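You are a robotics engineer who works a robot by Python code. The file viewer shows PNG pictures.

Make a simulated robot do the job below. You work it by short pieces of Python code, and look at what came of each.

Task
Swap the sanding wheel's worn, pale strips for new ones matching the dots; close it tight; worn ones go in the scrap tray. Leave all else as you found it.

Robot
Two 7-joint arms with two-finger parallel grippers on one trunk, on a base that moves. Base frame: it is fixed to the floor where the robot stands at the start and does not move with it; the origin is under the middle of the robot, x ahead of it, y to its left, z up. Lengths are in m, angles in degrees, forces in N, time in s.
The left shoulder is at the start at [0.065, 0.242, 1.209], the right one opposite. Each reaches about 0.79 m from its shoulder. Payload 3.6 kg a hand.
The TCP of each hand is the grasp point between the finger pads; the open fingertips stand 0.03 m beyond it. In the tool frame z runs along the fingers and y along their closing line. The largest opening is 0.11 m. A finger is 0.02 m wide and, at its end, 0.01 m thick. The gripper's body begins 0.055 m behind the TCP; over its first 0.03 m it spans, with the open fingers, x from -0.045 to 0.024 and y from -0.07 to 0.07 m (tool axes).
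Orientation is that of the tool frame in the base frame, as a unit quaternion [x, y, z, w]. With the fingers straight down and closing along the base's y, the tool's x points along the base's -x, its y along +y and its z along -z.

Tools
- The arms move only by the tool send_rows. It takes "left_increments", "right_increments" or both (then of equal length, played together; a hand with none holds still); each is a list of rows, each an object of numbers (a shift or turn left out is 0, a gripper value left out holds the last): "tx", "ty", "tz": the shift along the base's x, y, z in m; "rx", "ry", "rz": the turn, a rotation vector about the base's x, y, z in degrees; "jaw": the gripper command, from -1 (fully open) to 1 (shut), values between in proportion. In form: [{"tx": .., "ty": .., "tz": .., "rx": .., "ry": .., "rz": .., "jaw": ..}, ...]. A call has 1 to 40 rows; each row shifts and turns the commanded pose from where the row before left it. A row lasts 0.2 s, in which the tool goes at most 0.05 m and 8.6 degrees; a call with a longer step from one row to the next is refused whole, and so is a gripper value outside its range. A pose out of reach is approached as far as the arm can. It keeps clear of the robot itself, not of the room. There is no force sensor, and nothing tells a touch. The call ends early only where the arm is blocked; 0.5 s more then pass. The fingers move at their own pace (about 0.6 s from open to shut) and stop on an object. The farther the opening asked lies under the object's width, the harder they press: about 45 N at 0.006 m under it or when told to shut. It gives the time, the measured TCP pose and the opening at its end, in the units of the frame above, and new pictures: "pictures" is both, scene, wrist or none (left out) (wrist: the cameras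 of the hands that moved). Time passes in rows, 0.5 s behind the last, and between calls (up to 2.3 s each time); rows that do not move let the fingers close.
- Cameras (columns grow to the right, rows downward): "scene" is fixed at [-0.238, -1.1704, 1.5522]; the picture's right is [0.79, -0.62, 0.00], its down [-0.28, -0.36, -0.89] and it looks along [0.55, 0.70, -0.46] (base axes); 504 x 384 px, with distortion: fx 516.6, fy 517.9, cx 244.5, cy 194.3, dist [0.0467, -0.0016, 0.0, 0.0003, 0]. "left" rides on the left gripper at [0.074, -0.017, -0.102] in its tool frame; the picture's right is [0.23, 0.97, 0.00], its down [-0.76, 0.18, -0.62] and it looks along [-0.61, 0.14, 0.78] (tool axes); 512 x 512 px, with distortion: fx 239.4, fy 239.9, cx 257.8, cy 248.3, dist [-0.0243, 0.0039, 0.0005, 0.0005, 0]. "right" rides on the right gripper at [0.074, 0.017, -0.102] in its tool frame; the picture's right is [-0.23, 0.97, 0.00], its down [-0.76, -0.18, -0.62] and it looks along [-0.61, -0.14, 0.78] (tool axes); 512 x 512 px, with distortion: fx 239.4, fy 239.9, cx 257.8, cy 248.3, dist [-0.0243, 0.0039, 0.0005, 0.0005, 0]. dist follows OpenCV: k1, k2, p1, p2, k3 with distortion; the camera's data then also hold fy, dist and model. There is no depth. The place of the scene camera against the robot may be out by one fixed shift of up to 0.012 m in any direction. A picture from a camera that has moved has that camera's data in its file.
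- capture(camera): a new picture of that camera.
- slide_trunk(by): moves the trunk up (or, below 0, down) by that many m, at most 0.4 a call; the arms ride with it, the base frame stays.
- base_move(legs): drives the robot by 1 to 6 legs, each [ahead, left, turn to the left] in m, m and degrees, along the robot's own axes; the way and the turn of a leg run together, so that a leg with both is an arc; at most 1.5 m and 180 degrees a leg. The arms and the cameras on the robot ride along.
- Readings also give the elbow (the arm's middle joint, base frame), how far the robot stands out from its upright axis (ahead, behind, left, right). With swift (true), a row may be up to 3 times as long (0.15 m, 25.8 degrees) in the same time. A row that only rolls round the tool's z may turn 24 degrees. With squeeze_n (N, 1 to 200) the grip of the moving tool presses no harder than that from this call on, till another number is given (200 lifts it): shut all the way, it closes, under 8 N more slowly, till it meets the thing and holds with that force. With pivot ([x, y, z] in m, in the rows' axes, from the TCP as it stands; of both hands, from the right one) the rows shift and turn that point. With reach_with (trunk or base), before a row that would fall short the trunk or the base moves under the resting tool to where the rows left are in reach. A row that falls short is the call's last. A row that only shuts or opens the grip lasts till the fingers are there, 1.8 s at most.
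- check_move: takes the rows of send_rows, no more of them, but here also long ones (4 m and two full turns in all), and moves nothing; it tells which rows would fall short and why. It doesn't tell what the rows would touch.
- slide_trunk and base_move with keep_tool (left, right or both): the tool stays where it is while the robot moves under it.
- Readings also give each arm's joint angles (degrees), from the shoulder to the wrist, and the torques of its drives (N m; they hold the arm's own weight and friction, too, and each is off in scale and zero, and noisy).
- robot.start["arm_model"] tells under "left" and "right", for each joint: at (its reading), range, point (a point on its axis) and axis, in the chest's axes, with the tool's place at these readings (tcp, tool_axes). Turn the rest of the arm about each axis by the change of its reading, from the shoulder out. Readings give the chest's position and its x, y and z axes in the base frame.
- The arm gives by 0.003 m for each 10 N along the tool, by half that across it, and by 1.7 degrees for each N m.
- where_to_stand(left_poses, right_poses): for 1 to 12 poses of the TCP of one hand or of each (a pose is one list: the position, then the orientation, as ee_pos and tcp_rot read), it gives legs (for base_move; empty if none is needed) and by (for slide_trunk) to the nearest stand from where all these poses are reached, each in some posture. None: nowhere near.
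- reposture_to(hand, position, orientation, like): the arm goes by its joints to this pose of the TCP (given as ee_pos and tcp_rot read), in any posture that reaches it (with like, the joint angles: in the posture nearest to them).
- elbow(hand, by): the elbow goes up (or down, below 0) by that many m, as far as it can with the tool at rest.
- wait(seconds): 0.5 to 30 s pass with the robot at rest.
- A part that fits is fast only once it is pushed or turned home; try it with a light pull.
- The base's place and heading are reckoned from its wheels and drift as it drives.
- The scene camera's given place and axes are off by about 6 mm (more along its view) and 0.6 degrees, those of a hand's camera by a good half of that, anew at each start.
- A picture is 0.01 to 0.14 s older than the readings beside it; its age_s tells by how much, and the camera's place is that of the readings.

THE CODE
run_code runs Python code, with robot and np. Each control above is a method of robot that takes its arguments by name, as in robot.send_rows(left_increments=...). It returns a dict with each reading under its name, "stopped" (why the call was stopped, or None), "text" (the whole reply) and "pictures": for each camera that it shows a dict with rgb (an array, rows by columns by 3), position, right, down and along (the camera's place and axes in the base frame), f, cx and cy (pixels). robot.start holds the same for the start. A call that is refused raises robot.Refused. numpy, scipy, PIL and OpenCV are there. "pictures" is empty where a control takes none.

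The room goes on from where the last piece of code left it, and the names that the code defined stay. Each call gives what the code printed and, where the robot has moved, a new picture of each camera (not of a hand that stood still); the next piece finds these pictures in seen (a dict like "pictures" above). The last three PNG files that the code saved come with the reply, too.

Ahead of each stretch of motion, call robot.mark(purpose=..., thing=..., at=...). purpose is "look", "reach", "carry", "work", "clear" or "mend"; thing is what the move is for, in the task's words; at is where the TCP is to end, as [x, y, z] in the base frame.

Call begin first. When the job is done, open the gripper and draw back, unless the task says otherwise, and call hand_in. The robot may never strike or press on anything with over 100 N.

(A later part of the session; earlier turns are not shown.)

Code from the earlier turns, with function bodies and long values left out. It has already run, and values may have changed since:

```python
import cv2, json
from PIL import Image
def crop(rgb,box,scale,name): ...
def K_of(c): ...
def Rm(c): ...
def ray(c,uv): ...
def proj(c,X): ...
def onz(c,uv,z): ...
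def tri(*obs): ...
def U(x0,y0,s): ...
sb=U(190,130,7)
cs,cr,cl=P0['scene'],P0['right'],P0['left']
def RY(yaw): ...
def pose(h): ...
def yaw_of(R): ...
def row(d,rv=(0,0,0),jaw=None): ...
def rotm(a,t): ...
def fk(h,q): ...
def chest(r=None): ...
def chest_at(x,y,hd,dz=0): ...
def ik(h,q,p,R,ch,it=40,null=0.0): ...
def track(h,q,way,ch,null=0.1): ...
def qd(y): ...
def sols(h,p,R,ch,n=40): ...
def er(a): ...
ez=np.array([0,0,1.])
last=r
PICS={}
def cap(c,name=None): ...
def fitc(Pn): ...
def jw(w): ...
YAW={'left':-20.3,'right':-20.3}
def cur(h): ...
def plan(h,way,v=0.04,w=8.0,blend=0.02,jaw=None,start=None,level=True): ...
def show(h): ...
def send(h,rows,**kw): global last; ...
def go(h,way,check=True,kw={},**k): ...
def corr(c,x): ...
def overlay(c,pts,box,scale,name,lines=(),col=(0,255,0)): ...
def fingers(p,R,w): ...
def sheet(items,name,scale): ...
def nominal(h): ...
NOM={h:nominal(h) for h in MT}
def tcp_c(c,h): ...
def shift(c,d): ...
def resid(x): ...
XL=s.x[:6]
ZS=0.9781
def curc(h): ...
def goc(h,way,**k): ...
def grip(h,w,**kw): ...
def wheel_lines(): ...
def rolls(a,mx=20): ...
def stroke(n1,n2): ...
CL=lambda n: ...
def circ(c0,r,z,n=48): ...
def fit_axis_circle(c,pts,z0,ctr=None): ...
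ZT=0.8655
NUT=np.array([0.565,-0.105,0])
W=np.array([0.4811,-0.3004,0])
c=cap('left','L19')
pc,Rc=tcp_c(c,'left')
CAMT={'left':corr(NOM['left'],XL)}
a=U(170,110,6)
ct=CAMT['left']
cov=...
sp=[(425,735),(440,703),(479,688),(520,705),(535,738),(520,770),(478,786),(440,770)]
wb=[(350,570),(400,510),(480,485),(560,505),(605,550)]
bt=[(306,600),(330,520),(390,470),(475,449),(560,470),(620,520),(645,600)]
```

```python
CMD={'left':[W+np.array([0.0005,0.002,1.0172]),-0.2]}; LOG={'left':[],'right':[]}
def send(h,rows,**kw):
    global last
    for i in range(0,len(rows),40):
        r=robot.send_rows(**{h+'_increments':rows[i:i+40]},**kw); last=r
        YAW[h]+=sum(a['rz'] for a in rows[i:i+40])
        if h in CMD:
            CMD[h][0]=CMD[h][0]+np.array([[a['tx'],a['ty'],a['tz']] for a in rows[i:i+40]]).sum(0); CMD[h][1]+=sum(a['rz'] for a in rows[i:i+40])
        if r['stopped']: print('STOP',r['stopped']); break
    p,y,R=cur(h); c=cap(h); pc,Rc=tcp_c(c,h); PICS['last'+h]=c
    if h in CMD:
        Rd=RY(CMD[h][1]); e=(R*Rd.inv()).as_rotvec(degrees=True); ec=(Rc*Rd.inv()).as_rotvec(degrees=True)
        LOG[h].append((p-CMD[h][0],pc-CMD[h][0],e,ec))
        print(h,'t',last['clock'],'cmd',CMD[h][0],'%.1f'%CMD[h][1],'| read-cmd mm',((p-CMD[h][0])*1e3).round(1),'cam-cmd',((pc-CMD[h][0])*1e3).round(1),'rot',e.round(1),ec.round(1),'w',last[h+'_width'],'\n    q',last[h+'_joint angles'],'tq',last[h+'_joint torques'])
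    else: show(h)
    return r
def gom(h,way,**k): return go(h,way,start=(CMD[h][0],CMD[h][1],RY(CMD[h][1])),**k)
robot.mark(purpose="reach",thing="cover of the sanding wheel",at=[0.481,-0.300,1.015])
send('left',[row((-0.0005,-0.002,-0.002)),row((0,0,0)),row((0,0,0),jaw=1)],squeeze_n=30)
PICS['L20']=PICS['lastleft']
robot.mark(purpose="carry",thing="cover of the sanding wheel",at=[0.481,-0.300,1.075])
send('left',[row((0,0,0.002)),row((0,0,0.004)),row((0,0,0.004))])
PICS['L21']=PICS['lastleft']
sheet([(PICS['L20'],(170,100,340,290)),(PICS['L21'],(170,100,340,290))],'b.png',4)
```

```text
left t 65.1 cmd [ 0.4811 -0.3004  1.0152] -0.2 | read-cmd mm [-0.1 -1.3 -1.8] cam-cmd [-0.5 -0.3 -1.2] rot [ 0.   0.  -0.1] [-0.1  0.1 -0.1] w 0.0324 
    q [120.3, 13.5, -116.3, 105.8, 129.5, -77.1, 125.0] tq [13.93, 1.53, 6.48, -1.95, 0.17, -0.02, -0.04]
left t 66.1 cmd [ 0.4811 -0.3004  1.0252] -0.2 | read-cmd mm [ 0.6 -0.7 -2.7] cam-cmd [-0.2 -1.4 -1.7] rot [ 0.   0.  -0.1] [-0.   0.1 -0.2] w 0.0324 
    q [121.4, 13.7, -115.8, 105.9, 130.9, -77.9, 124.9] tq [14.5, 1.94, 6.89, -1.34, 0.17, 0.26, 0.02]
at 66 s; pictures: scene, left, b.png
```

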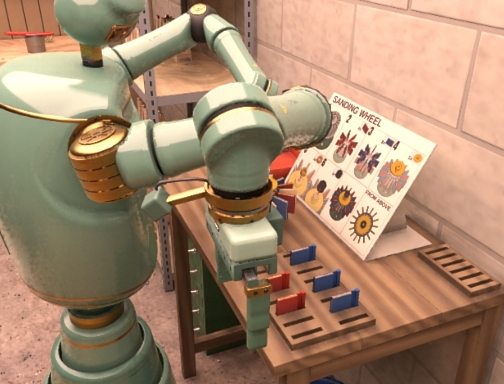

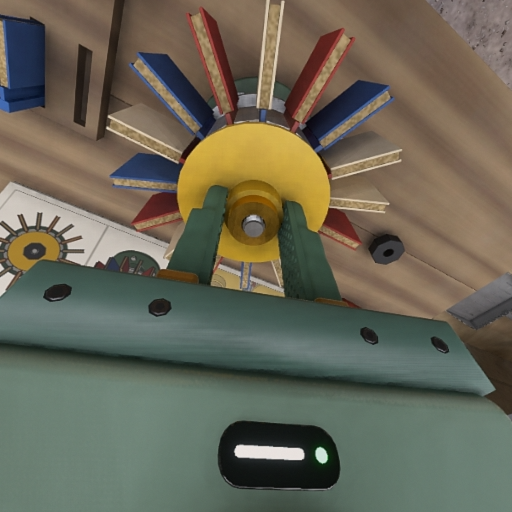

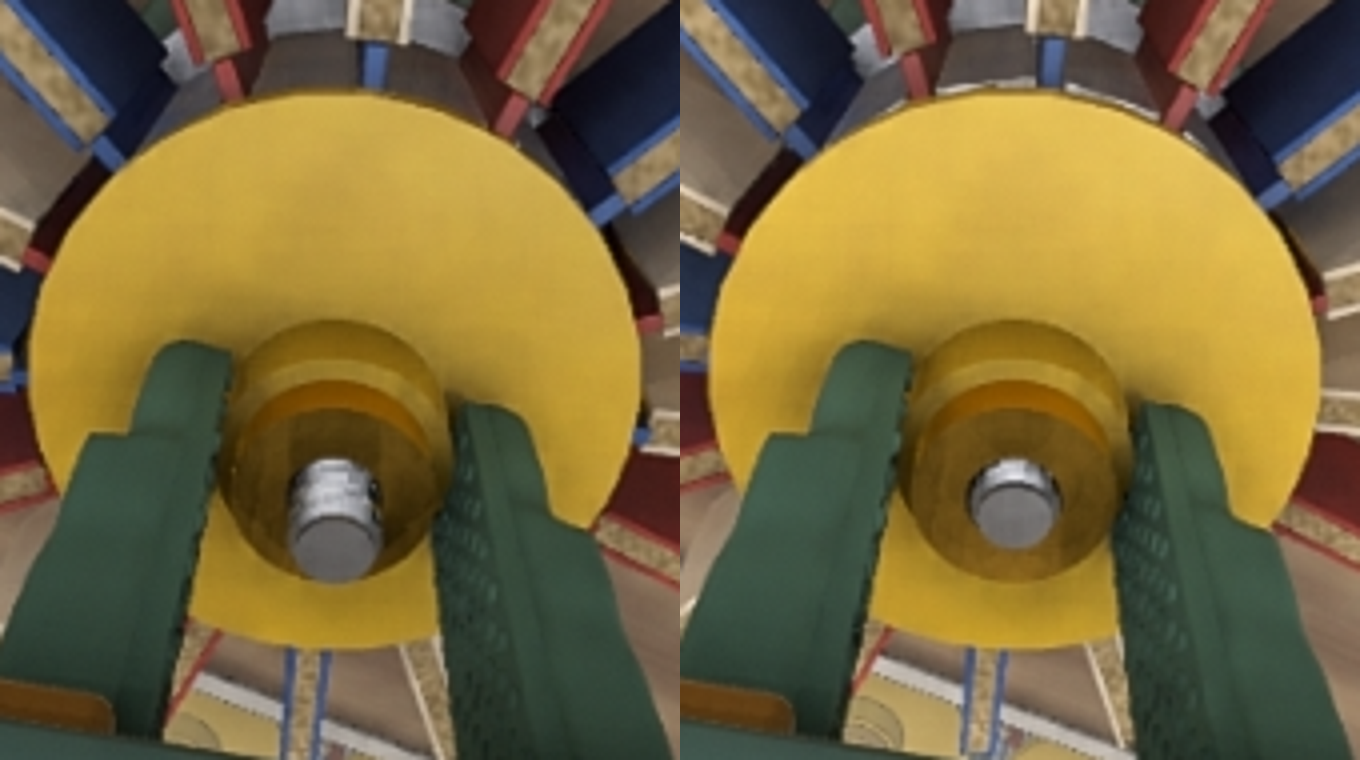

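```python
COV=np.array([0.462,-0.085,0])
robot.mark(purpose="carry",thing="cover and washer",at=[0.462,-0.085,0.90])
gom('left',[(W+1.06*ez,-0.2,None,0.012),(W+1.082*ez,-0.2,None,0.02),(np.array([0.468,-0.16,1.075]),-0.2,None,0.03)])
PICS['L22']=PICS['lastleft']
crop(PICS['L22']['rgb'],(0,0,350,290),3.5,'a.png')
```

```text
left t 68.4 cmd [ 0.468 -0.16   1.075] -0.2 | read-cmd mm [-1.4 -2.1 -2.7] cam-cmd [-1.7 -1.7 -2.9] rot [-0.2  0.  -0.1] [ 0.   0.1 -0.2] w 0.0324 
    q [134.2, 39.4, -118.7, 130.5, 133.8, -83.1, 124.4] tq [11.81, -2.01, 5.6, -2.28, 0.16, 0.05, 0.0]
at 68 s; pictures: scene, left, a.png
```

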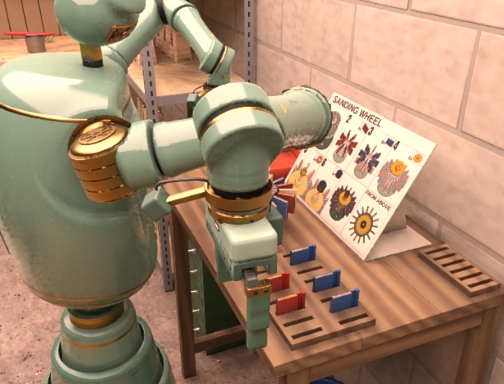

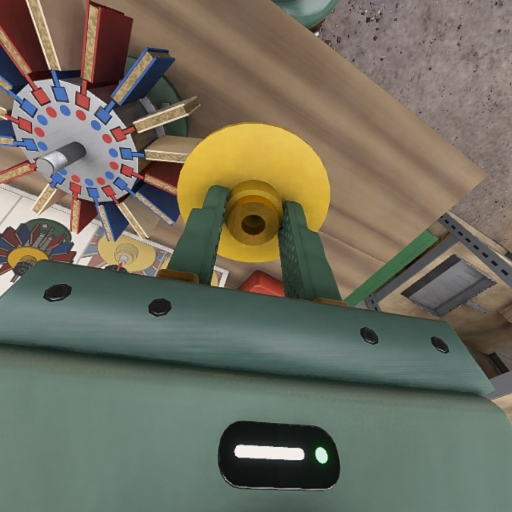

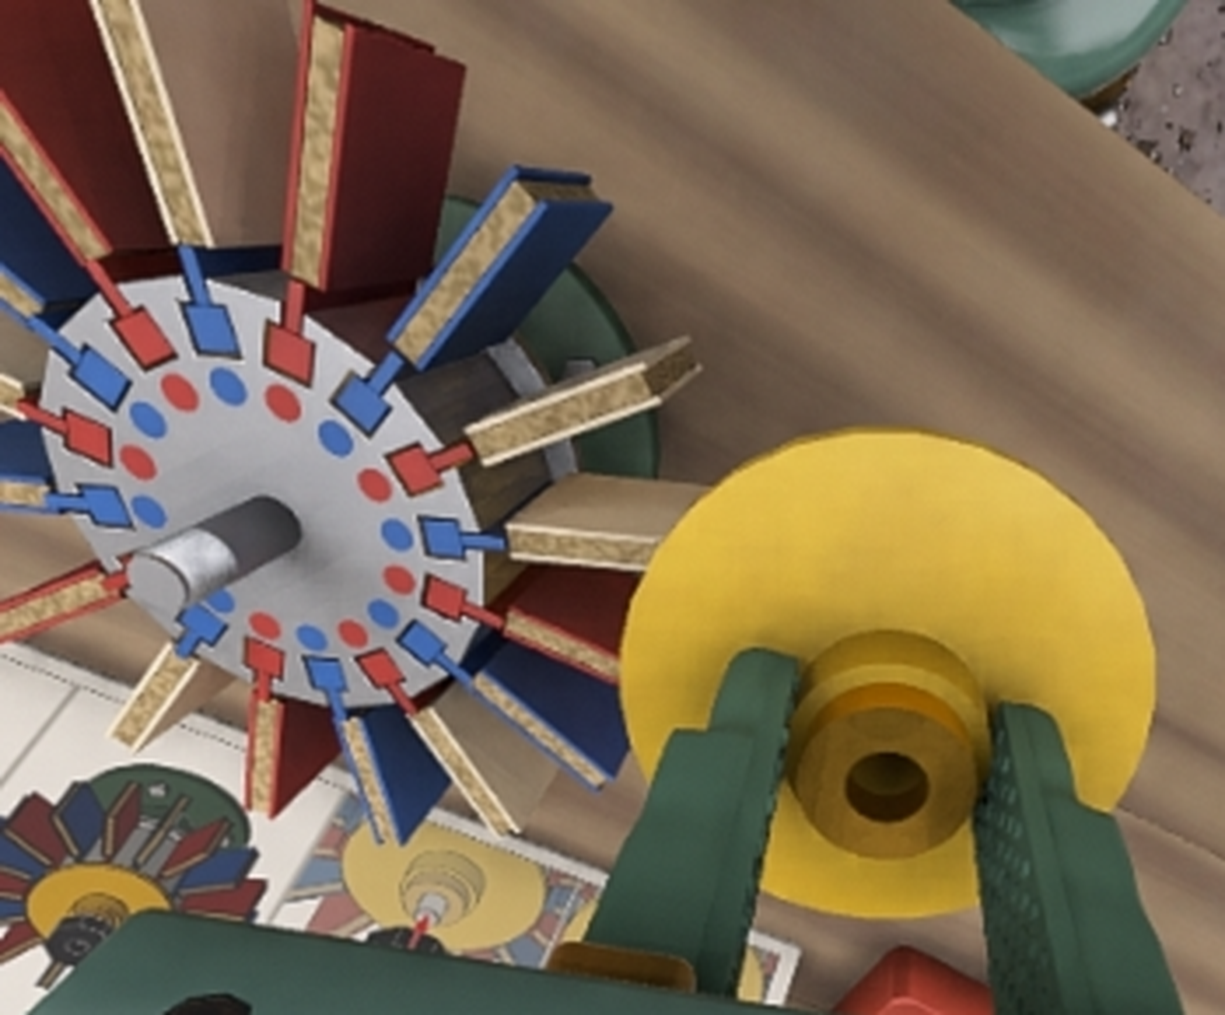

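```python
c=CL('L22'); print('edge',onz(c,(272,0),ZT),onz(c,(487,175),ZT),onz(c,(440,216),ZT))
COV=np.array([0.468,-0.085,0])
gom('left',[(COV+1.03*ez,-0.2,None,0.03),(COV+0.925*ez,-0.2,None,0.03),(COV+0.907*ez,-0.2,None,0.01)])
PICS['L23']=PICS['lastleft']
send('left',[row((0,0,-0.003)),row((0,0,-0.002)),row((0,0,-0.001))])
PICS['L24']=PICS['lastleft']
sheet([(PICS['L23'],(170,100,340,290)),(PICS['L24'],(170,100,340,290))],'b.png',4)
```

```text
edge [ 0.3515 -0.1713  0.8655] [0.4457 0.1551 0.8655] [0.5161 0.1357 0.8655]
left t 70.8 cmd [ 0.468 -0.085  0.907] -0.2 | read-cmd mm [-0.2 -2.6 -2.6] cam-cmd [-1.7 -0.3 -3.4] rot [-0.1 -0.1 -0.1] [-0.1  0.1 -0.1] w 0.0324 
    q [104.8, 54.2, -124.8, 134.9, 94.3, -79.0, 125.5] tq [10.42, -1.1, 5.56, 2.1, 0.11, 0.13, 0.01]
left t 71.6 cmd [ 0.468 -0.085  0.901] -0.2 | read-cmd mm [-0.2 -2.1 -2.4] cam-cmd [-0.2 -0.4 -1.9] rot [-0.1  0.  -0.1] [ 0.1  0.1 -0.2] w 0.0324 
    q [103.8, 54.0, -125.0, 134.2, 93.2, -78.4, 125.3] tq [10.59, -0.14, 5.54, 2.53, 0.05, 0.05, 0.0]
at 72 s; pictures: scene, left, b.png
```

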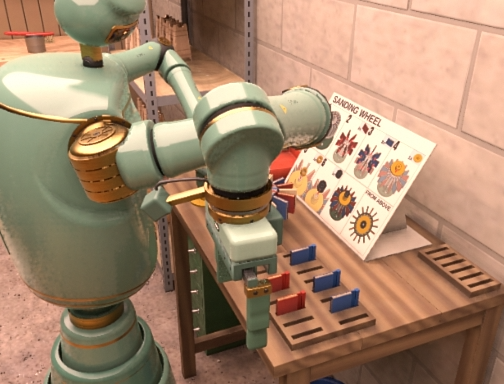

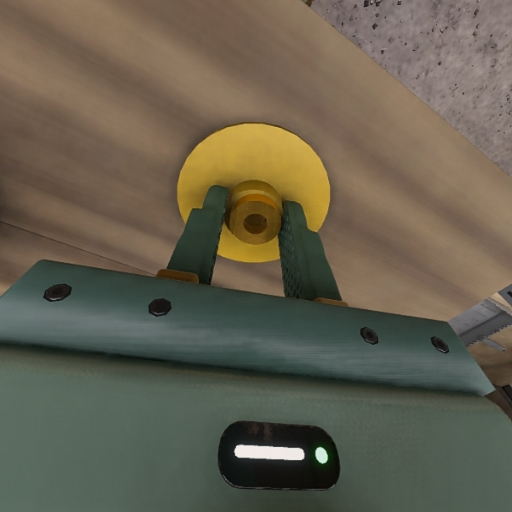

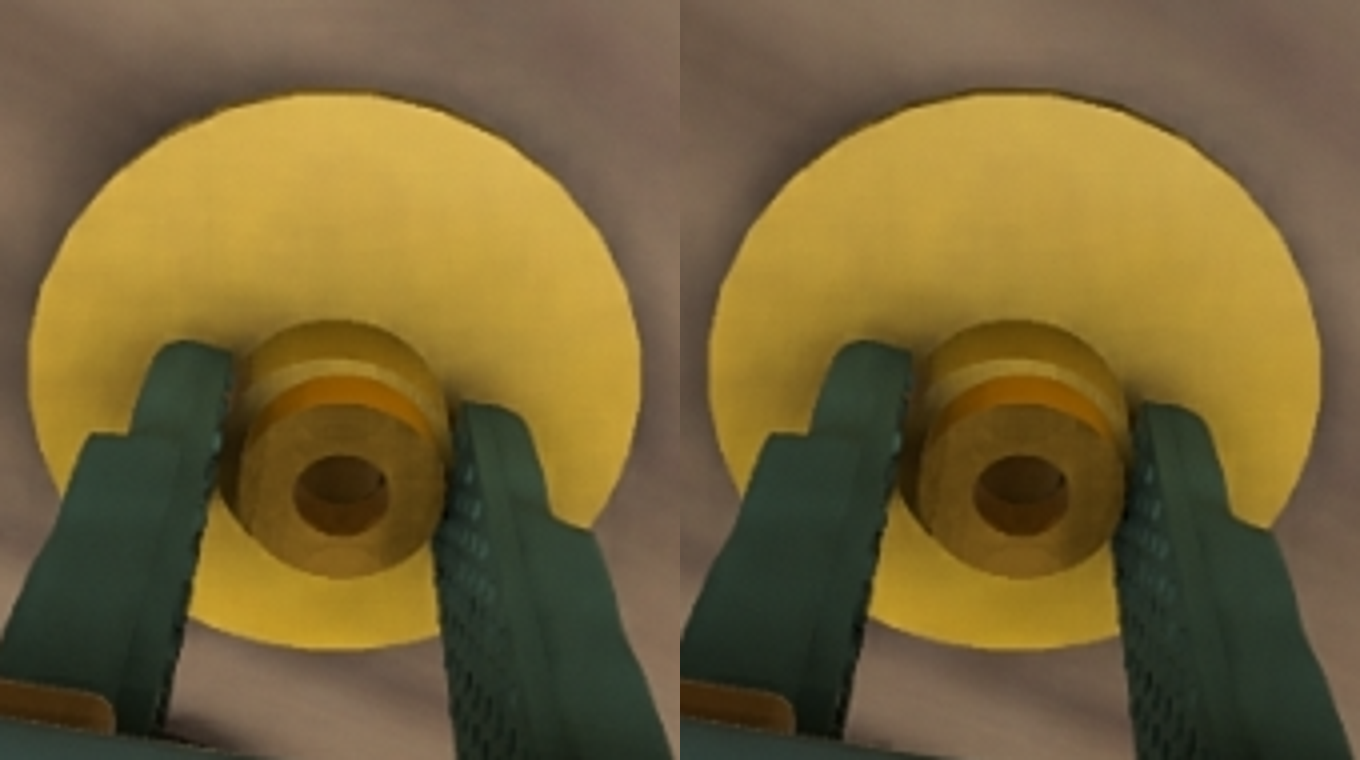

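```python
send('left',[row((0,0,-0.0015))])
PICS['L25']=PICS['lastleft']
robot.mark(purpose="clear",thing="cover and washer",at=[0.468,-0.085,0.899])
grip('left',0.046)
PICS['L26']=PICS['lastleft']; COVCMD=(CMD['left'][0].copy(),CMD['left'][1])
sheet([(PICS['L25'],(170,100,340,290)),(PICS['L26'],(170,100,340,290))],'b.png',4)
print(np.abs(PICS['L25']['rgb'][20:110].astype(float)-PICS['L24']['rgb'][20:110]).mean())
```

```text
left t 72.0 cmd [ 0.468  -0.085   0.8995] -0.2 | read-cmd mm [ 0.  -2.2 -1.2] cam-cmd [ 0.  -0.5 -0.8] rot [-0.1 -0.1 -0.1] [ 0.1  0.1 -0.2] w 0.0324 
    q [103.7, 54.0, -124.9, 134.1, 93.2, -78.3, 125.2] tq [9.2, -1.08, 5.0, 1.46, 0.22, 0.08, 0.07]
left t 72.6 cmd [ 0.468  -0.085   0.8995] -0.2 | read-cmd mm [ 1.  -2.  -2.8] cam-cmd [-0.4 -0.8 -3.6] rot [-0.1  0.  -0.1] [ 0.   0.  -0.1] w 0.0463 
    q [103.5, 53.9, -125.0, 133.9, 93.0, -78.2, 125.2] tq [10.0, -0.46, 5.19, 2.45, 0.08, 0.06, -0.07]
8.355866608796296
at 73 s; pictures: scene, left, b.png
```

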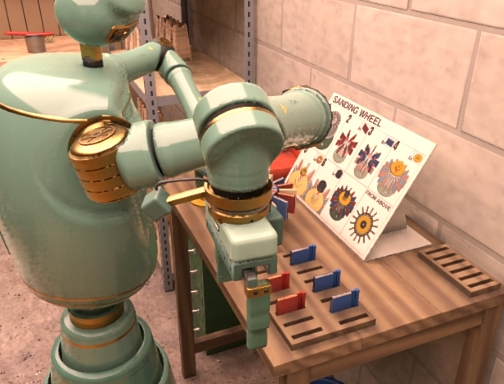

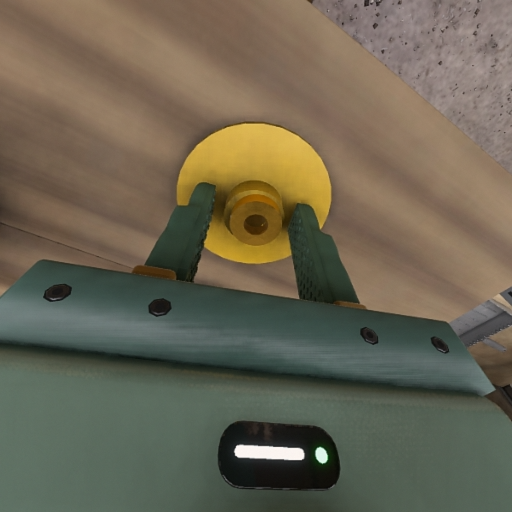

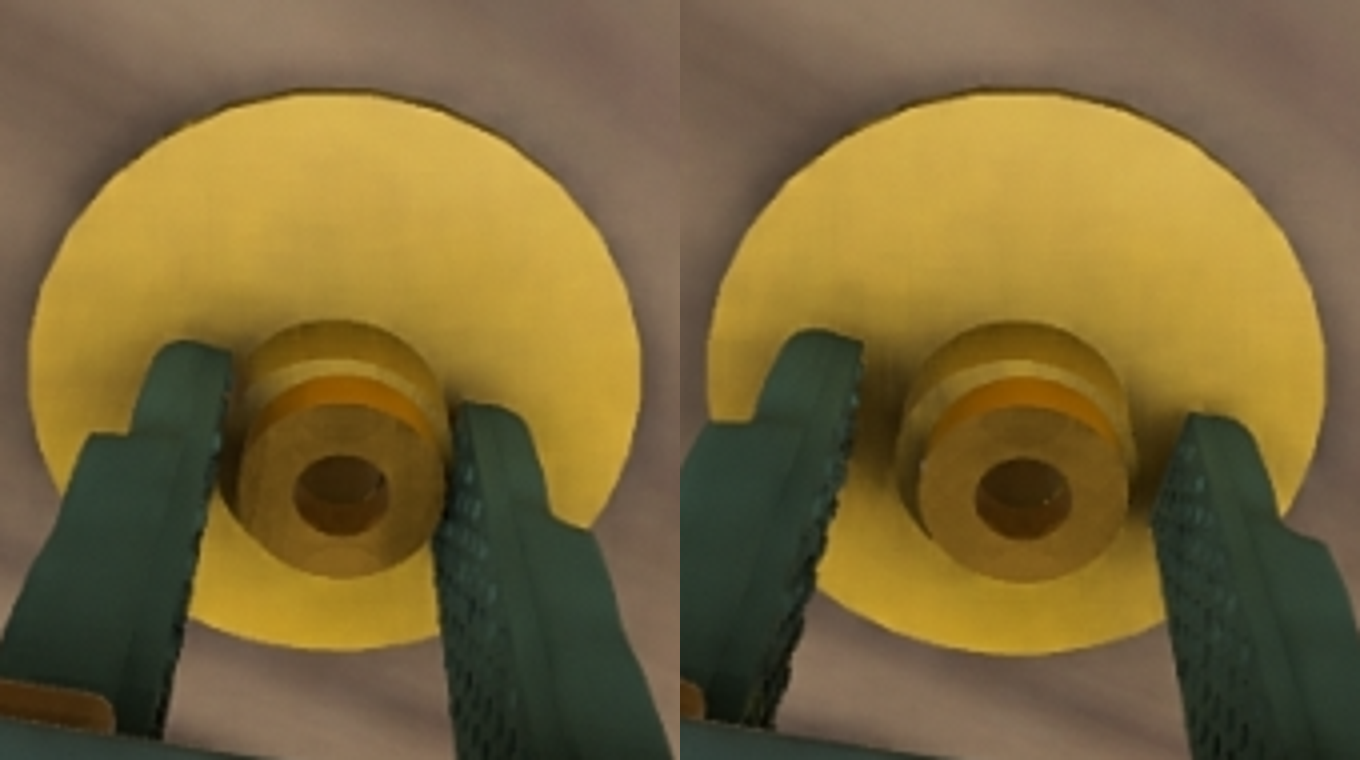

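```python
CMD['left'][0]=CMD['left'][0]+[-0.0005,-0.0006,-0.0025]; COVCMD=(CMD['left'][0].copy(),CMD['left'][1]); LOG['left']=[]
def onplane(c,uv,axis,val):
    o,d=ray(c,uv); return o+d*(val-o[axis])/d[axis]
a=U(160,170,12)
for nme,p in [('tip inner',(462,145)),('tip outer',(260,115)),('step inner',(95,372))]: print(nme,onplane(ct,a(*p),0,0.0095)+[0,0.0657/2,0])
a=U(120,0,5)
for nme,p in [('step outer',(172,1010)),('step2',(105,1098)),('step3',(0,1255))]: print(nme,onplane(ct,a(*p),0,0.0095)+[0,0.0657/2,0])
c=CL('L2')
print('thick',np.linalg.norm(onz(c,a(720,72),ZS)-onz(c,a(786,86),ZS)),np.linalg.norm(onz(c,a(198,231),ZS)-onz(c,a(246,189),ZS)))
c=CL('L22'); a=U(0,0,3.5)
dots={8:(228,386),7:(283,403),6:(336,437),5:(375,485),4:(396,534),3:(399,580),2:(383,614),1:(353,634),0:(311,638),15:(264,626),12:(148,512),11:(138,462),10:(147,420),9:(179,392)}
beads={8:(211,328),7:(290,352),6:(361,402),5:(414,468),4:(441,537),3:(444,597),2:(421,643),1:(378,669),0:(323,676),15:(264,657),12:(104,507),11:(88,437),10:(100,377),9:(142,337)}
for z in (0.977,0.979,0.981):
    print(z,fitc([onz(c,a(*p),z) for p in dots.values()])[:2],fitc([onz(c,a(*p),z) for p in beads.values()])[:2])
Pn=[onz(c,a(*p),0.979) for p in dots.values()]; c0=fitc(Pn)[0]
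print(np.mean([(np.degrees(np.arctan2(p[1]-c0[1],p[0]-c0[0]))-22.5*k+90)%360-90 for k,p in zip(dots,Pn)]))
print('strip bottom',[onz(c,a(466,66),z) for z in (0.925,0.93,0.935)],onz(c,a(354,28),ZS))
print('tray',tri((CL('L1'),U(380,240,10)(700,400)),(cs,sb(455,113))), tri((CL('L22'),a(903,948)),(CL('L3'),(70,232))),tri((CL('L22'),a(903,985)),(CL('L3'),(55,245))))
crop(PICS['L2']['rgb'],(0,170,110,300),7,'a.png');crop(PICS['L3']['rgb'],(0,180,110,310),7,'b.png');crop(PICS['L22']['rgb'],(220,250,310,310),7,'c.png')
```

```text
tip inner [ 0.0095 -0.0007  0.0244]
tip outer [ 0.0095 -0.0096  0.0231]
step inner [ 0.0095 -0.0098 -0.0018]
step outer [ 0.0095 -0.0149 -0.005 ]
step2 [ 0.0095 -0.0152 -0.02  ]
step3 [ 0.0095 -0.0149 -0.0398]
thick 0.008443134152887208 0.00847776872575019
0.977 (array([ 0.4831, -0.303 ]), np.float64(0.0278671679539587)) (array([ 0.4827, -0.3026]), np.float64(0.037887343115075627))
0.979 (array([ 0.4822, -0.3017]), np.float64(0.027584532341441665)) (array([ 0.4818, -0.3013]), np.float64(0.037503080442756645))
0.981 (array([ 0.4813, -0.3004]), np.float64(0.027301896728915233)) (array([ 0.4809, -0.3   ]), np.float64(0.037118817770430246))
6.529756521469904
strip bottom [array([ 0.393 , -0.2734,  0.925 ]), array([ 0.3931, -0.2715,  0.93  ]), array([ 0.3932, -0.2695,  0.935 ])] [ 0.3928 -0.2707  0.9781]
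tray (array([0.7401, 0.0348, 0.9261]), [0.0084, 0.0084]) (array([ 0.6789, -0.1103,  0.8738]), [0.0004, 0.0004]) (array([ 0.6793, -0.1101,  0.901 ]), [0.0015, 0.0015])
at 73 s; pictures: a.png, b.png, c.png
```

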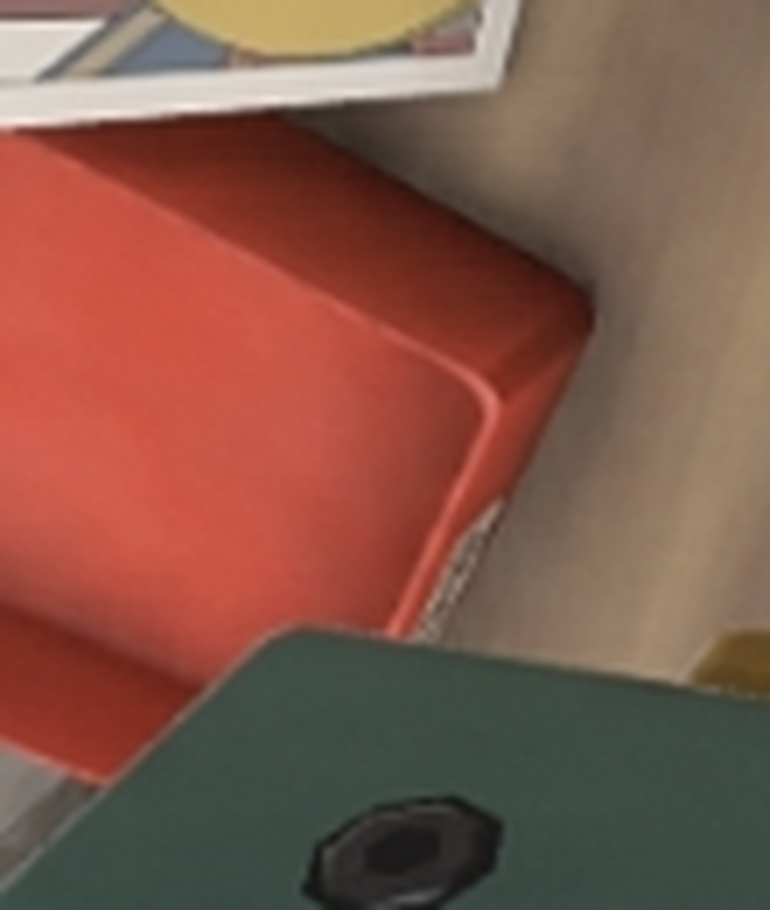

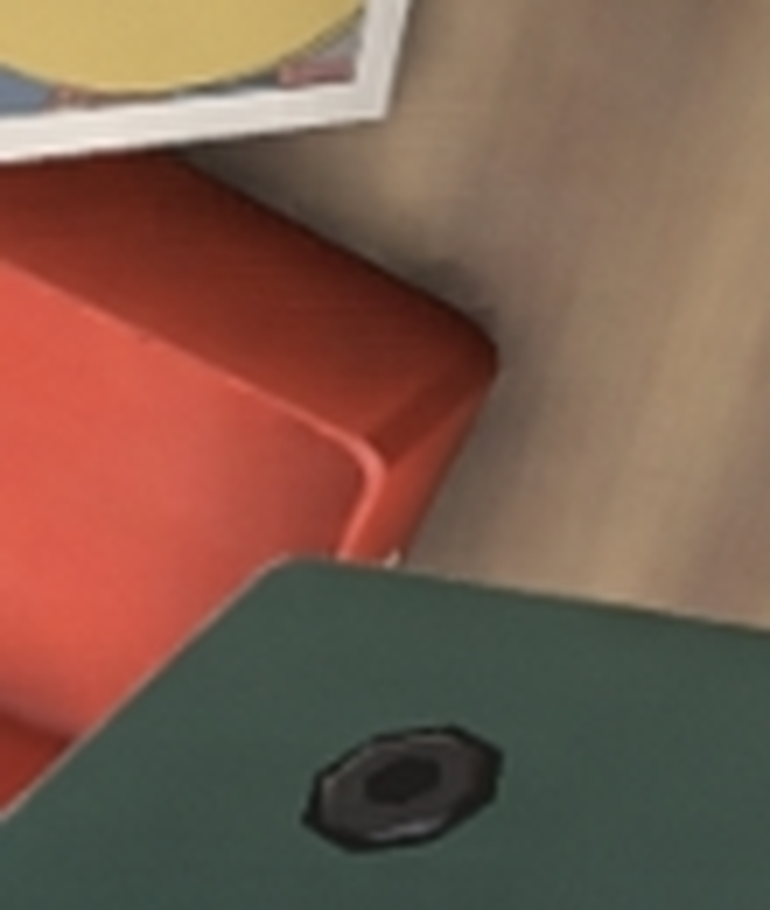

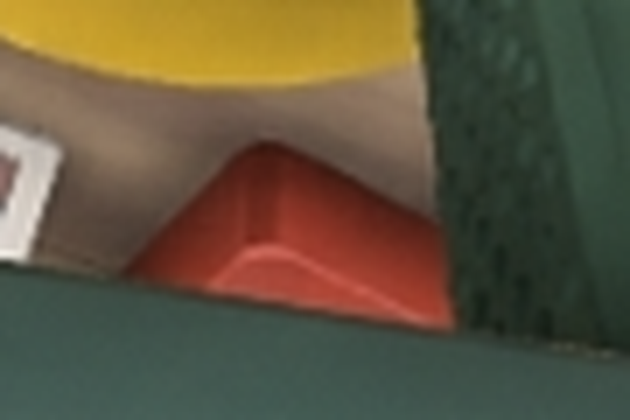

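```python
a2=U(0,170,7); a22=U(220,250,7); t=U(380,240,10)
X,e=tri((CL('L2'),a2(495,400)),(CL('L22'),a22(262,245))); print('rim corner',X,e); ZR=X[2]
print('rim',[onz(CL('L2'),a2(*p),ZR) for p in [(10,130),(440,365),(395,635),(0,742),(100,783)]],onz(CL('L1'),t(700,400),ZR),onz(CL('L1'),t(470,620),ZR))
print('floor',[onz(CL('L2'),a2(*p),ZT+0.003) for p in [(0,602),(200,692)]])
print('scene rim',[onz(cs,sb(*p),ZR+0.012) for p in [(455,113),(705,90),(540,280)]])
PH=6.6; RG=0.076; ZG=ZS+0.0245-0.019
def az(k): return PH+22.5*k
def spos(k,z,r=None): return W+(RG if r is None else r)*er(az(k))+z*ez
robot.mark(purpose="reach",thing="worn strip",at=list(spos(8,ZG)))
gom('left',[(COV+0.955*ez,0,0.046),(np.array([0.445,-0.14,1.04]),3,0.018),(spos(8,1.045),6.6,0.018),(spos(8,1.018),6.6,0.018,0.02)])
PICS['L27']=PICS['lastleft']
crop(PICS['L27']['rgb'],(130,100,380,330),4.5,'a.png')
```

```text
rim corner [ 0.68   -0.1111  0.9064] [0.0001, 0.0001]
rim [array([ 0.7568, -0.1464,  0.9064]), array([ 0.6895, -0.1165,  0.9064]), array([ 0.7107, -0.0345,  0.9064]), array([0.8084, 0.0348, 0.9064]), array([0.7892, 0.043 , 0.9064])] [0.7516 0.053  0.9064] [0.8223 0.0261 0.9064]
floor [array([0.8354, 0.0318, 0.8685]), array([0.7939, 0.0504, 0.8685])]
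scene rim [array([0.7662, 0.0561, 0.9184]), array([0.8783, 0.0051, 0.9184]), array([ 0.6753, -0.1128,  0.9184])]
left t 75.3 cmd [ 0.4056 -0.3091  1.018 ] 6.6 | read-cmd mm [ 0.8 -2.1 -1.2] cam-cmd [-0.1 -1.7 -1.2] rot [ 0.2 -0.1  0.2] [0.3 0.1 0.2] w 0.0183 
    q [118.8, 8.5, -110.3, 114.1, 126.4, -78.9, 148.4] tq [13.27, 2.25, 6.58, -0.71, 0.08, 0.15, -0.04]
at 75 s; pictures: scene, left, a.png
```

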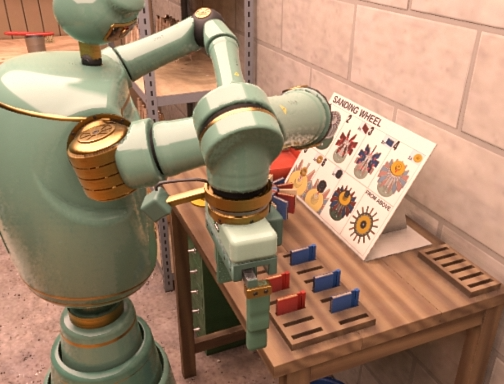

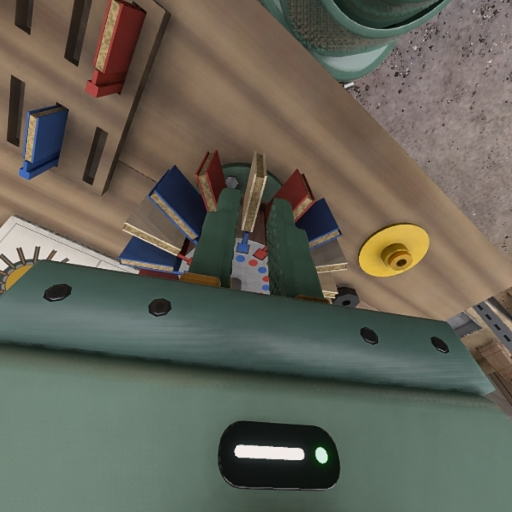

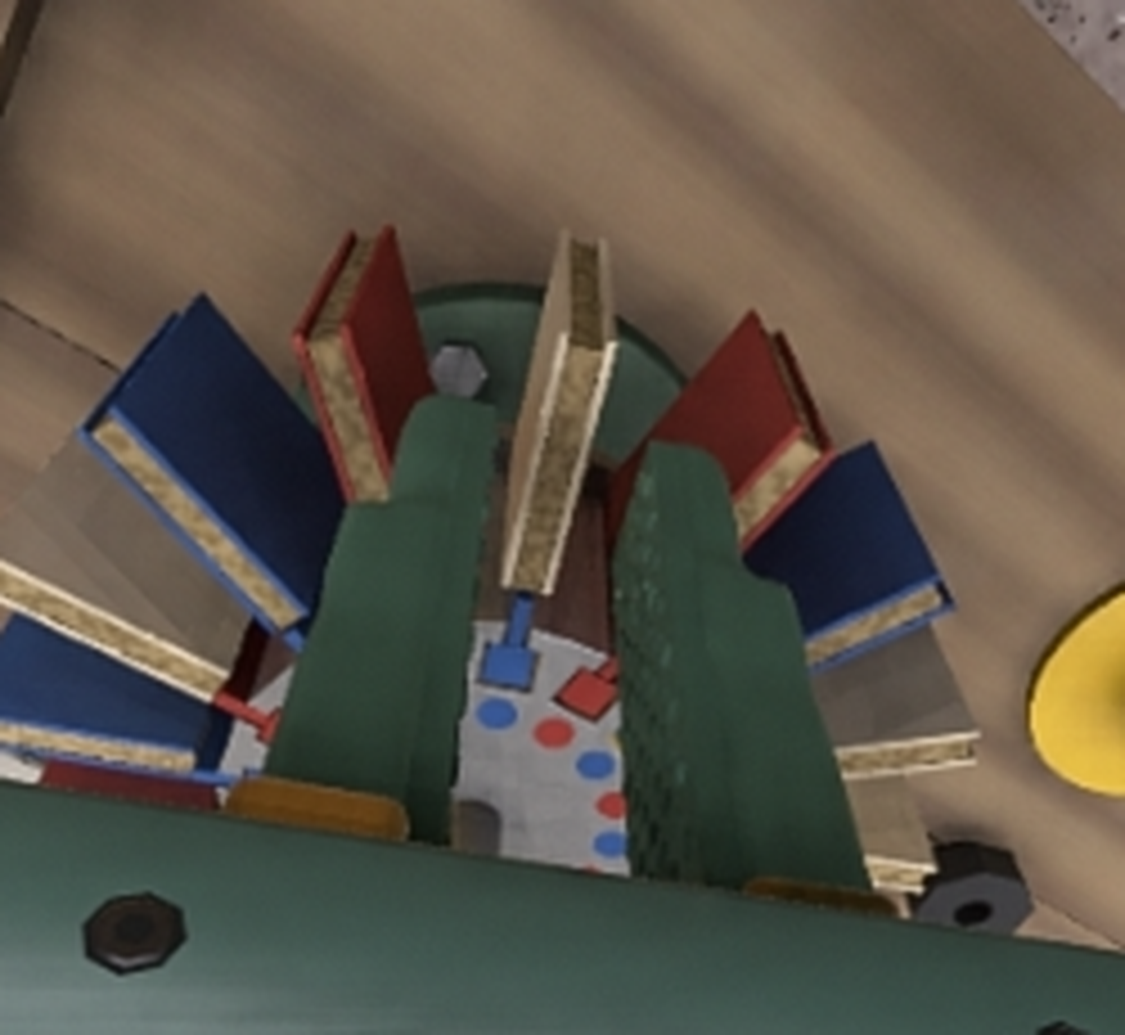

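```python
a=U(130,100,4.5)
def ortho(c,z,xr,yr,res=0.0002):
    xs=np.arange(xr[1],xr[0],-res); ys=np.arange(yr[0],yr[1],res)
    G=np.array(np.meshgrid(xs,ys,indexing='ij')); Pn=np.c_[G[0].ravel(),G[1].ravel(),np.full(G[0].size,z)]
    uv=proj(c,Pn).astype(np.float32).reshape(len(xs),len(ys),2)
    return cv2.remap(c['rgb'],uv[...,0],uv[...,1],cv2.INTER_CUBIC),xs,ys
def toolcam(h,c):
    d=dict(CAMT[h]); d['rgb']=c['rgb']; return d
def stripview(h,c,zt,name,xr=(-0.055,0.055),yr=(-0.025,0.025)):
    im,xs,ys=ortho(toolcam(h,c),zt,xr,yr,0.000125)
    j=np.argmin(abs(ys))
    for yy in (-0.0042,0.0042): im[::6,np.argmin(abs(ys-yy))]=(0,255,0)
    for xx in (0.0928-RG,-(0.0928-RG),0): im[np.argmin(abs(xs-xx)),::6]=(0,255,0)
    if name: Image.fromarray(im).save(name)
    return im
for z in (0.037,0.039): print(z,[onz(ct,a(*p),z) for p in [(589,340),(528,588),(508,665),(496,714)]])
stripview('left',PICS['L27'],0.039,'a.png');
```

```text
0.037 [array([0.016 , 0.0006, 0.037 ]), array([-0.0249,  0.0008,  0.037 ]), array([-0.0407,  0.0006,  0.037 ]), array([-0.0517,  0.0007,  0.037 ])]
0.039 [array([0.0152, 0.0008, 0.039 ]), array([-0.0263,  0.001 ,  0.039 ]), array([-0.0423,  0.0008,  0.039 ]), array([-0.0534,  0.0009,  0.039 ])]
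at 75 s; pictures: a.png
```

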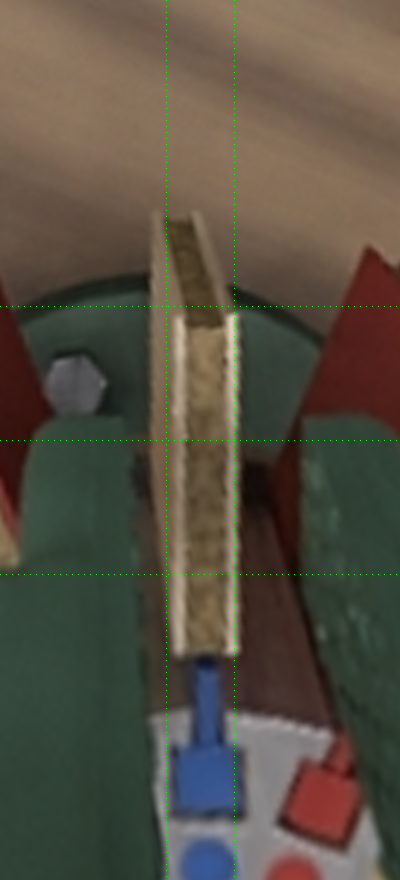

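```python
def ty(h): return RY(CMD[h][1]).apply([0,1,0])
def tx(h): return RY(CMD[h][1]).apply([1,0,0])
p=spos(8,ZG+0.001)+0.0007*ty('left')
gom('left',[(p,6.6,0.018,0.012)])
PICS['L28']=PICS['lastleft']
robot.mark(purpose="work",thing="worn strip",at=list(spos(8,1.06)))
send('left',[row((0,0,0),jaw=1),row((0,0,0.002)),row((0,0,0.004)),row((0,0,0.004))],squeeze_n=200)
PICS['L29']=PICS['lastleft']
sheet([(PICS['L28'],(180,130,330,300)),(PICS['L29'],(180,130,330,300))],'b.png',4)
```

```text
left t 76.4 cmd [ 0.4055 -0.3084  0.9846] 6.6 | read-cmd mm [-0.  -2.8  0.5] cam-cmd [ 0.1 -3.6  0.3] rot [ 0.2 -0.1  0.2] [ 0.1 -0.   0.2] w 0.0183 
    q [115.0, 7.5, -113.1, 113.6, 120.6, -76.3, 148.9] tq [12.8, 1.05, 6.16, -0.68, 0.01, 0.13, -0.01]
left t 77.7 cmd [ 0.4055 -0.3084  0.9946] 6.6 | read-cmd mm [ 1.8 -1.6  1.6] cam-cmd [ 0.6 -1.   0.4] rot [-0.1 -0.   0.3] [-0.3  0.   0. ] w 0.0069 
    q [116.3, 8.3, -112.3, 114.3, 122.0, -76.7, 148.6] tq [13.18, 1.24, 5.82, -0.67, 0.04, -0.19, -0.01]
at 78 s; pictures: scene, left, b.png
```

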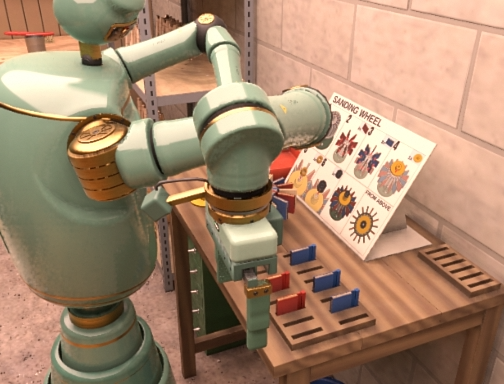

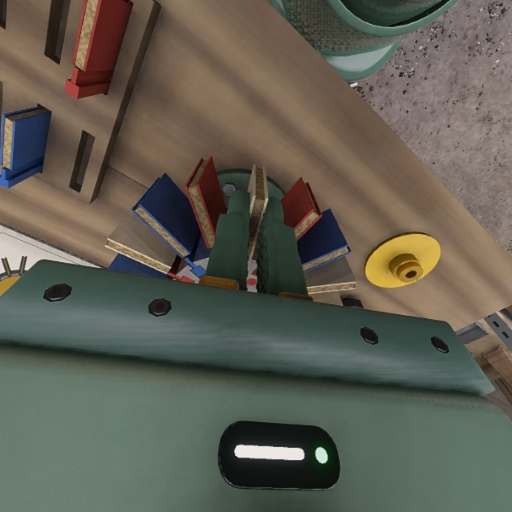

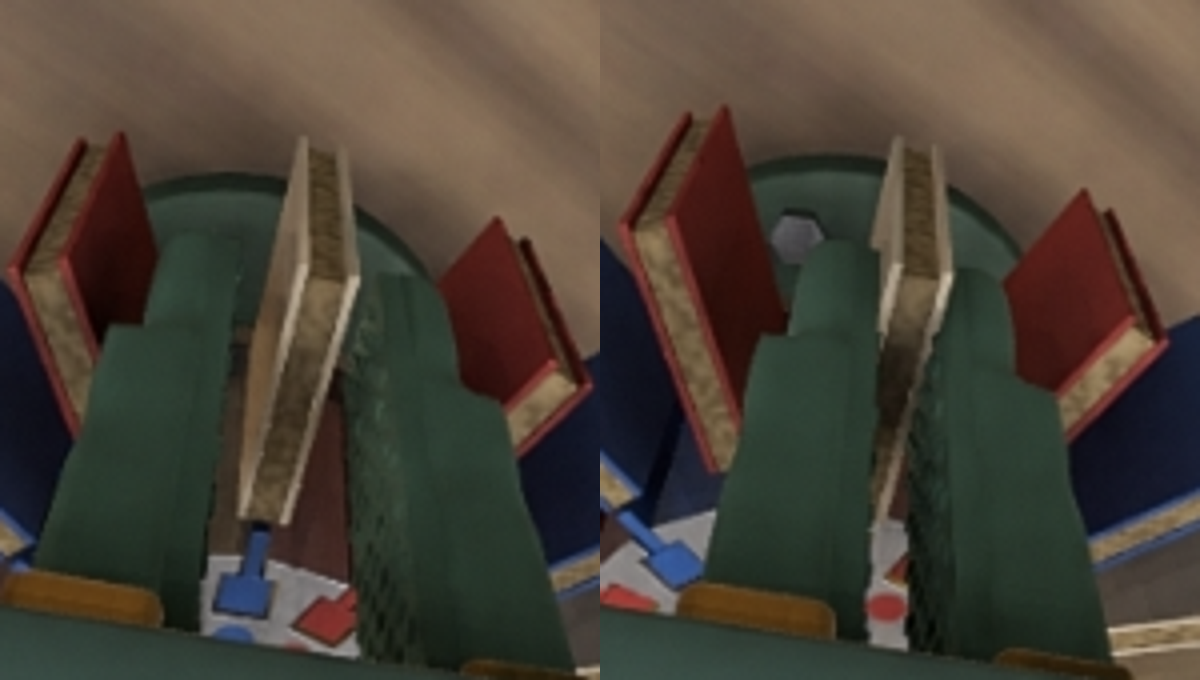

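```python
TC=np.array([0.678,-0.113,0]); TU=np.array([0.406,0.914,0]); TV=np.array([0.914,-0.406,0])
def tray(u,v,z): return TC+u*TU+v*TV+z*ez
robot.mark(purpose="carry",thing="worn strip",at=list(tray(0.145,0.05,0.93)))
gom('left',[(CMD['left'][0]*[1,1,0]+1.045*ez,6.6,None,0.02),(CMD['left'][0]*[1,1,0]+1.088*ez,6.6),(np.array([0.52,-0.2,1.088]),-5),(tray(0.145,0.05,1.0),-24),(tray(0.145,0.05,0.95),-24,None,0.025)])
PICS['L30']=PICS['lastleft']
```

```text
left t 82.2 cmd [ 0.7826 -0.0008  0.95  ] -24.0 | read-cmd mm [ 1.6 -1.4  0.9] cam-cmd [0.4 0.  0.4] rot [-0.  -0.2  0.3] [-0.  -0.   0.3] w 0.0069 
    q [93.7, 44.2, -97.6, 55.1, 122.7, -95.8, 36.4] tq [17.11, 1.27, 5.45, 0.26, 0.16, 0.04, 0.02]
at 82 s; pictures: scene, left
```

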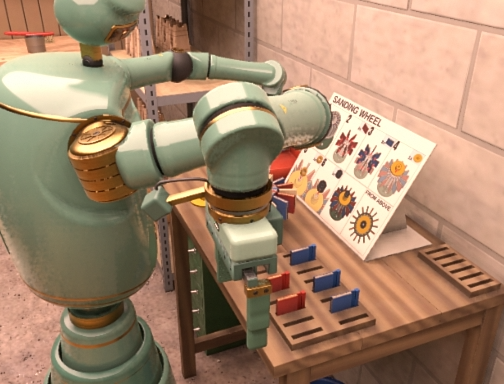

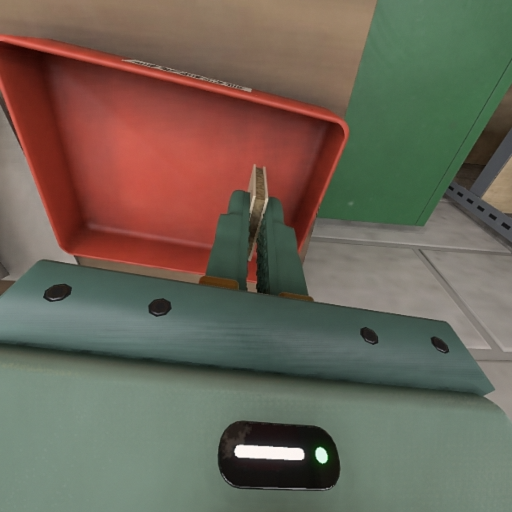

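```python
c=CL('L30')
for p in [(0,37),(347,122),(63,254),(305,283)]:
    X=onz(c,p,0.9064)-TC; print(X@TU,X@TV)
gom('left',[(tray(0.145,0.05,0.926),-24,None,0.02)])
robot.mark(purpose="clear",thing="worn strip",at=list(tray(0.145,0.05,0.98)))
grip('left',0.018)
def approach(k,yaw):
    robot.mark(purpose="reach",thing="worn strip",at=list(spos(k,ZG)))
    p0,y0=CMD['left']
    mid=spos(k,1.075)*0.75+0.25*(p0*[1,1,0]+1.075*ez)
    gom('left',[(p0*[1,1,0]+0.985*ez,y0,0.018),(mid,yaw*0.85+y0*0.15),(spos(k,1.055),yaw),(spos(k,1.018),yaw,0.018,0.025)])
    c=PICS['lastleft']; PICS['pre%d'%k]=c
    stripview('left',c,0.039,'a.png')
approach(5,az(5)-180)
```

```text
0.012027621293165083 -0.000201707667770425
0.1857456447816364 -0.0037182491768938926
0.006741126279073978 0.1369891635776107
0.20857134223575935 0.12351593085108424
left t 83.1 cmd [ 0.7826 -0.0008  0.926 ] -24.0 | read-cmd mm [ 0.7 -0.9  0.5] cam-cmd [ 0.3  0.3 -0.9] rot [-0.2 -0.2  0.3] [-0.2 -0.1  0.4] w 0.0069 
    q [90.7, 43.3, -97.1, 53.1, 120.8, -92.6, 34.2] tq [16.39, 1.39, 5.53, 0.23, 0.06, 0.09, -0.02]
left t 83.7 cmd [ 0.7826 -0.0008  0.926 ] -24.0 | read-cmd mm [ 1.  -1.1  0.7] cam-cmd [ 0.  -1.3  0.3] rot [-0.2 -0.2  0.1] [-0.  -0.1  0. ] w 0.0179 
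    q [90.7, 43.1, -97.0, 52.9, 120.9, -92.8, 33.8] tq [15.93, 0.87, 5.55, -0.13, 0.15, 0.07, -0.09]
left t 87.1 cmd [ 0.4441 -0.234   1.018 ] -60.9 | read-cmd mm [ 0.4 -0.6 -0.9] cam-cmd [-0.5  1.2 -2.1] rot [-0.1 -0.1  0.2] [ 0.  -0.   0.2] w 0.0179 
    q [109.7, 28.0, -102.4, 124.1, 123.4, -93.8, 82.2] tq [12.61, 0.61, 6.48, -0.24, 0.03, 0.12, -0.08]
at 87 s; pictures: scene, left, a.png
```

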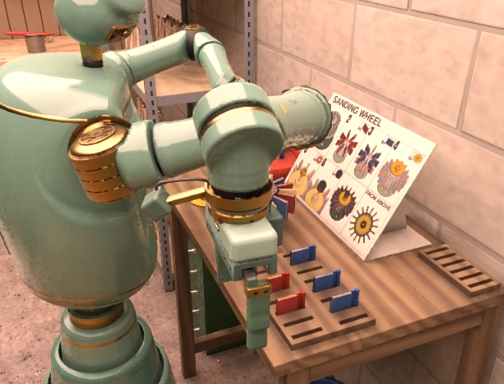

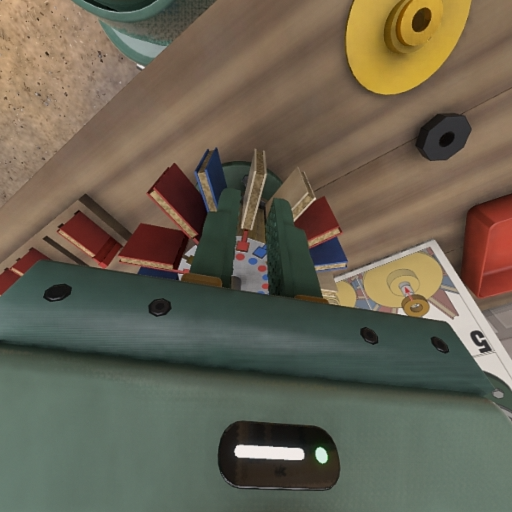

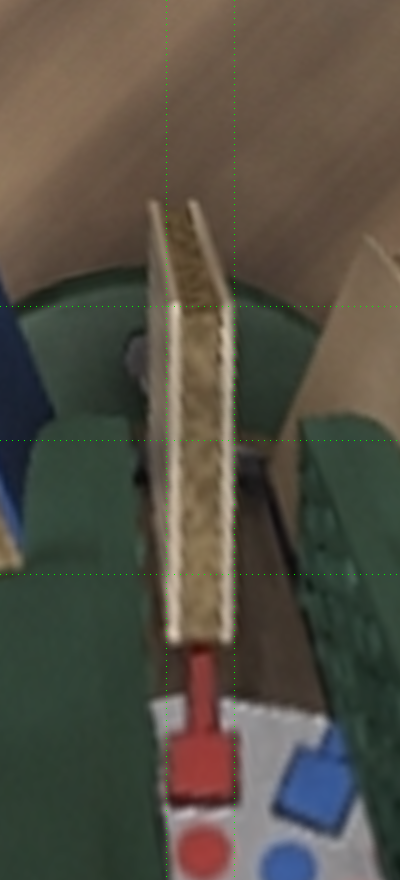

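```python
def pull(k,dy=0.0,dx=0.0):
    yaw=CMD['left'][1]
    p=spos(k,ZG+0.001)+dy*ty('left')+dx*tx('left')
    gom('left',[(p,yaw,0.018,0.014)])
    robot.mark(purpose="work",thing="worn strip",at=list(p*[1,1,0]+1.05*ez))
    send('left',[row((0,0,0),jaw=1),row((0,0,0.003)),row((0,0,0.007))])
    assert 0.005<last['left_width']<0.009 and LOG['left'][-1][0][2]>-0.003
def to_tray(u,v,yaw,z=0.965):
    p0,y0=CMD['left']; q=tray(u,v,0)
    robot.mark(purpose="carry",thing="worn strip",at=list(tray(u,v,0.93)))
    b=p0*[1,1,0]
    gom('left',[(b+1.045*ez,y0,None,0.02),(b+1.088*ez,y0),(0.6*b+0.4*q+1.088*ez,0.6*y0+0.4*yaw),(q+1.01*ez,yaw),(q+z*ez,yaw,None,0.03)])
pull(5)
to_tray(0.115,0.05,-24)
```

```text
left t 88.3 cmd [ 0.4441 -0.234   0.9846] -60.9 | read-cmd mm [ 0.4 -0.2  0.6] cam-cmd [-1.1 -1.1  1. ] rot [0.  0.  0.3] [-0.1  0.   0.1] w 0.0179 
    q [104.1, 27.6, -103.6, 123.7, 116.9, -93.0, 82.9] tq [13.05, -0.04, 6.64, 0.4, 0.05, 0.05, -0.05]
left t 89.5 cmd [ 0.4441 -0.234   0.9946] -60.9 | read-cmd mm [ 0.5 -0.3  0. ] cam-cmd [0.1 1.  0.4] rot [0.  0.  0.3] [-0.1  0.   0.2] w 0.0067 
    q [105.6, 28.0, -103.1, 124.0, 118.8, -93.5, 82.7] tq [12.67, 0.48, 6.36, 0.61, 0.33, 0.0, 0.04]
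left t 93.4 cmd [ 0.7704 -0.0282  0.965 ] -24.0 | read-cmd mm [ 0.2 -2.   1.8] cam-cmd [-0.4 -1.6  0.4] rot [-0.1 -0.1  0.1] [-0.1 -0.   0.2] w 0.0067 
    q [96.8, 43.8, -100.2, 60.9, 124.1, -96.5, 42.4] tq [16.89, -0.05, 5.85, -0.34, 0.18, 0.0, -0.03]
at 93 s; pictures: scene, left
```

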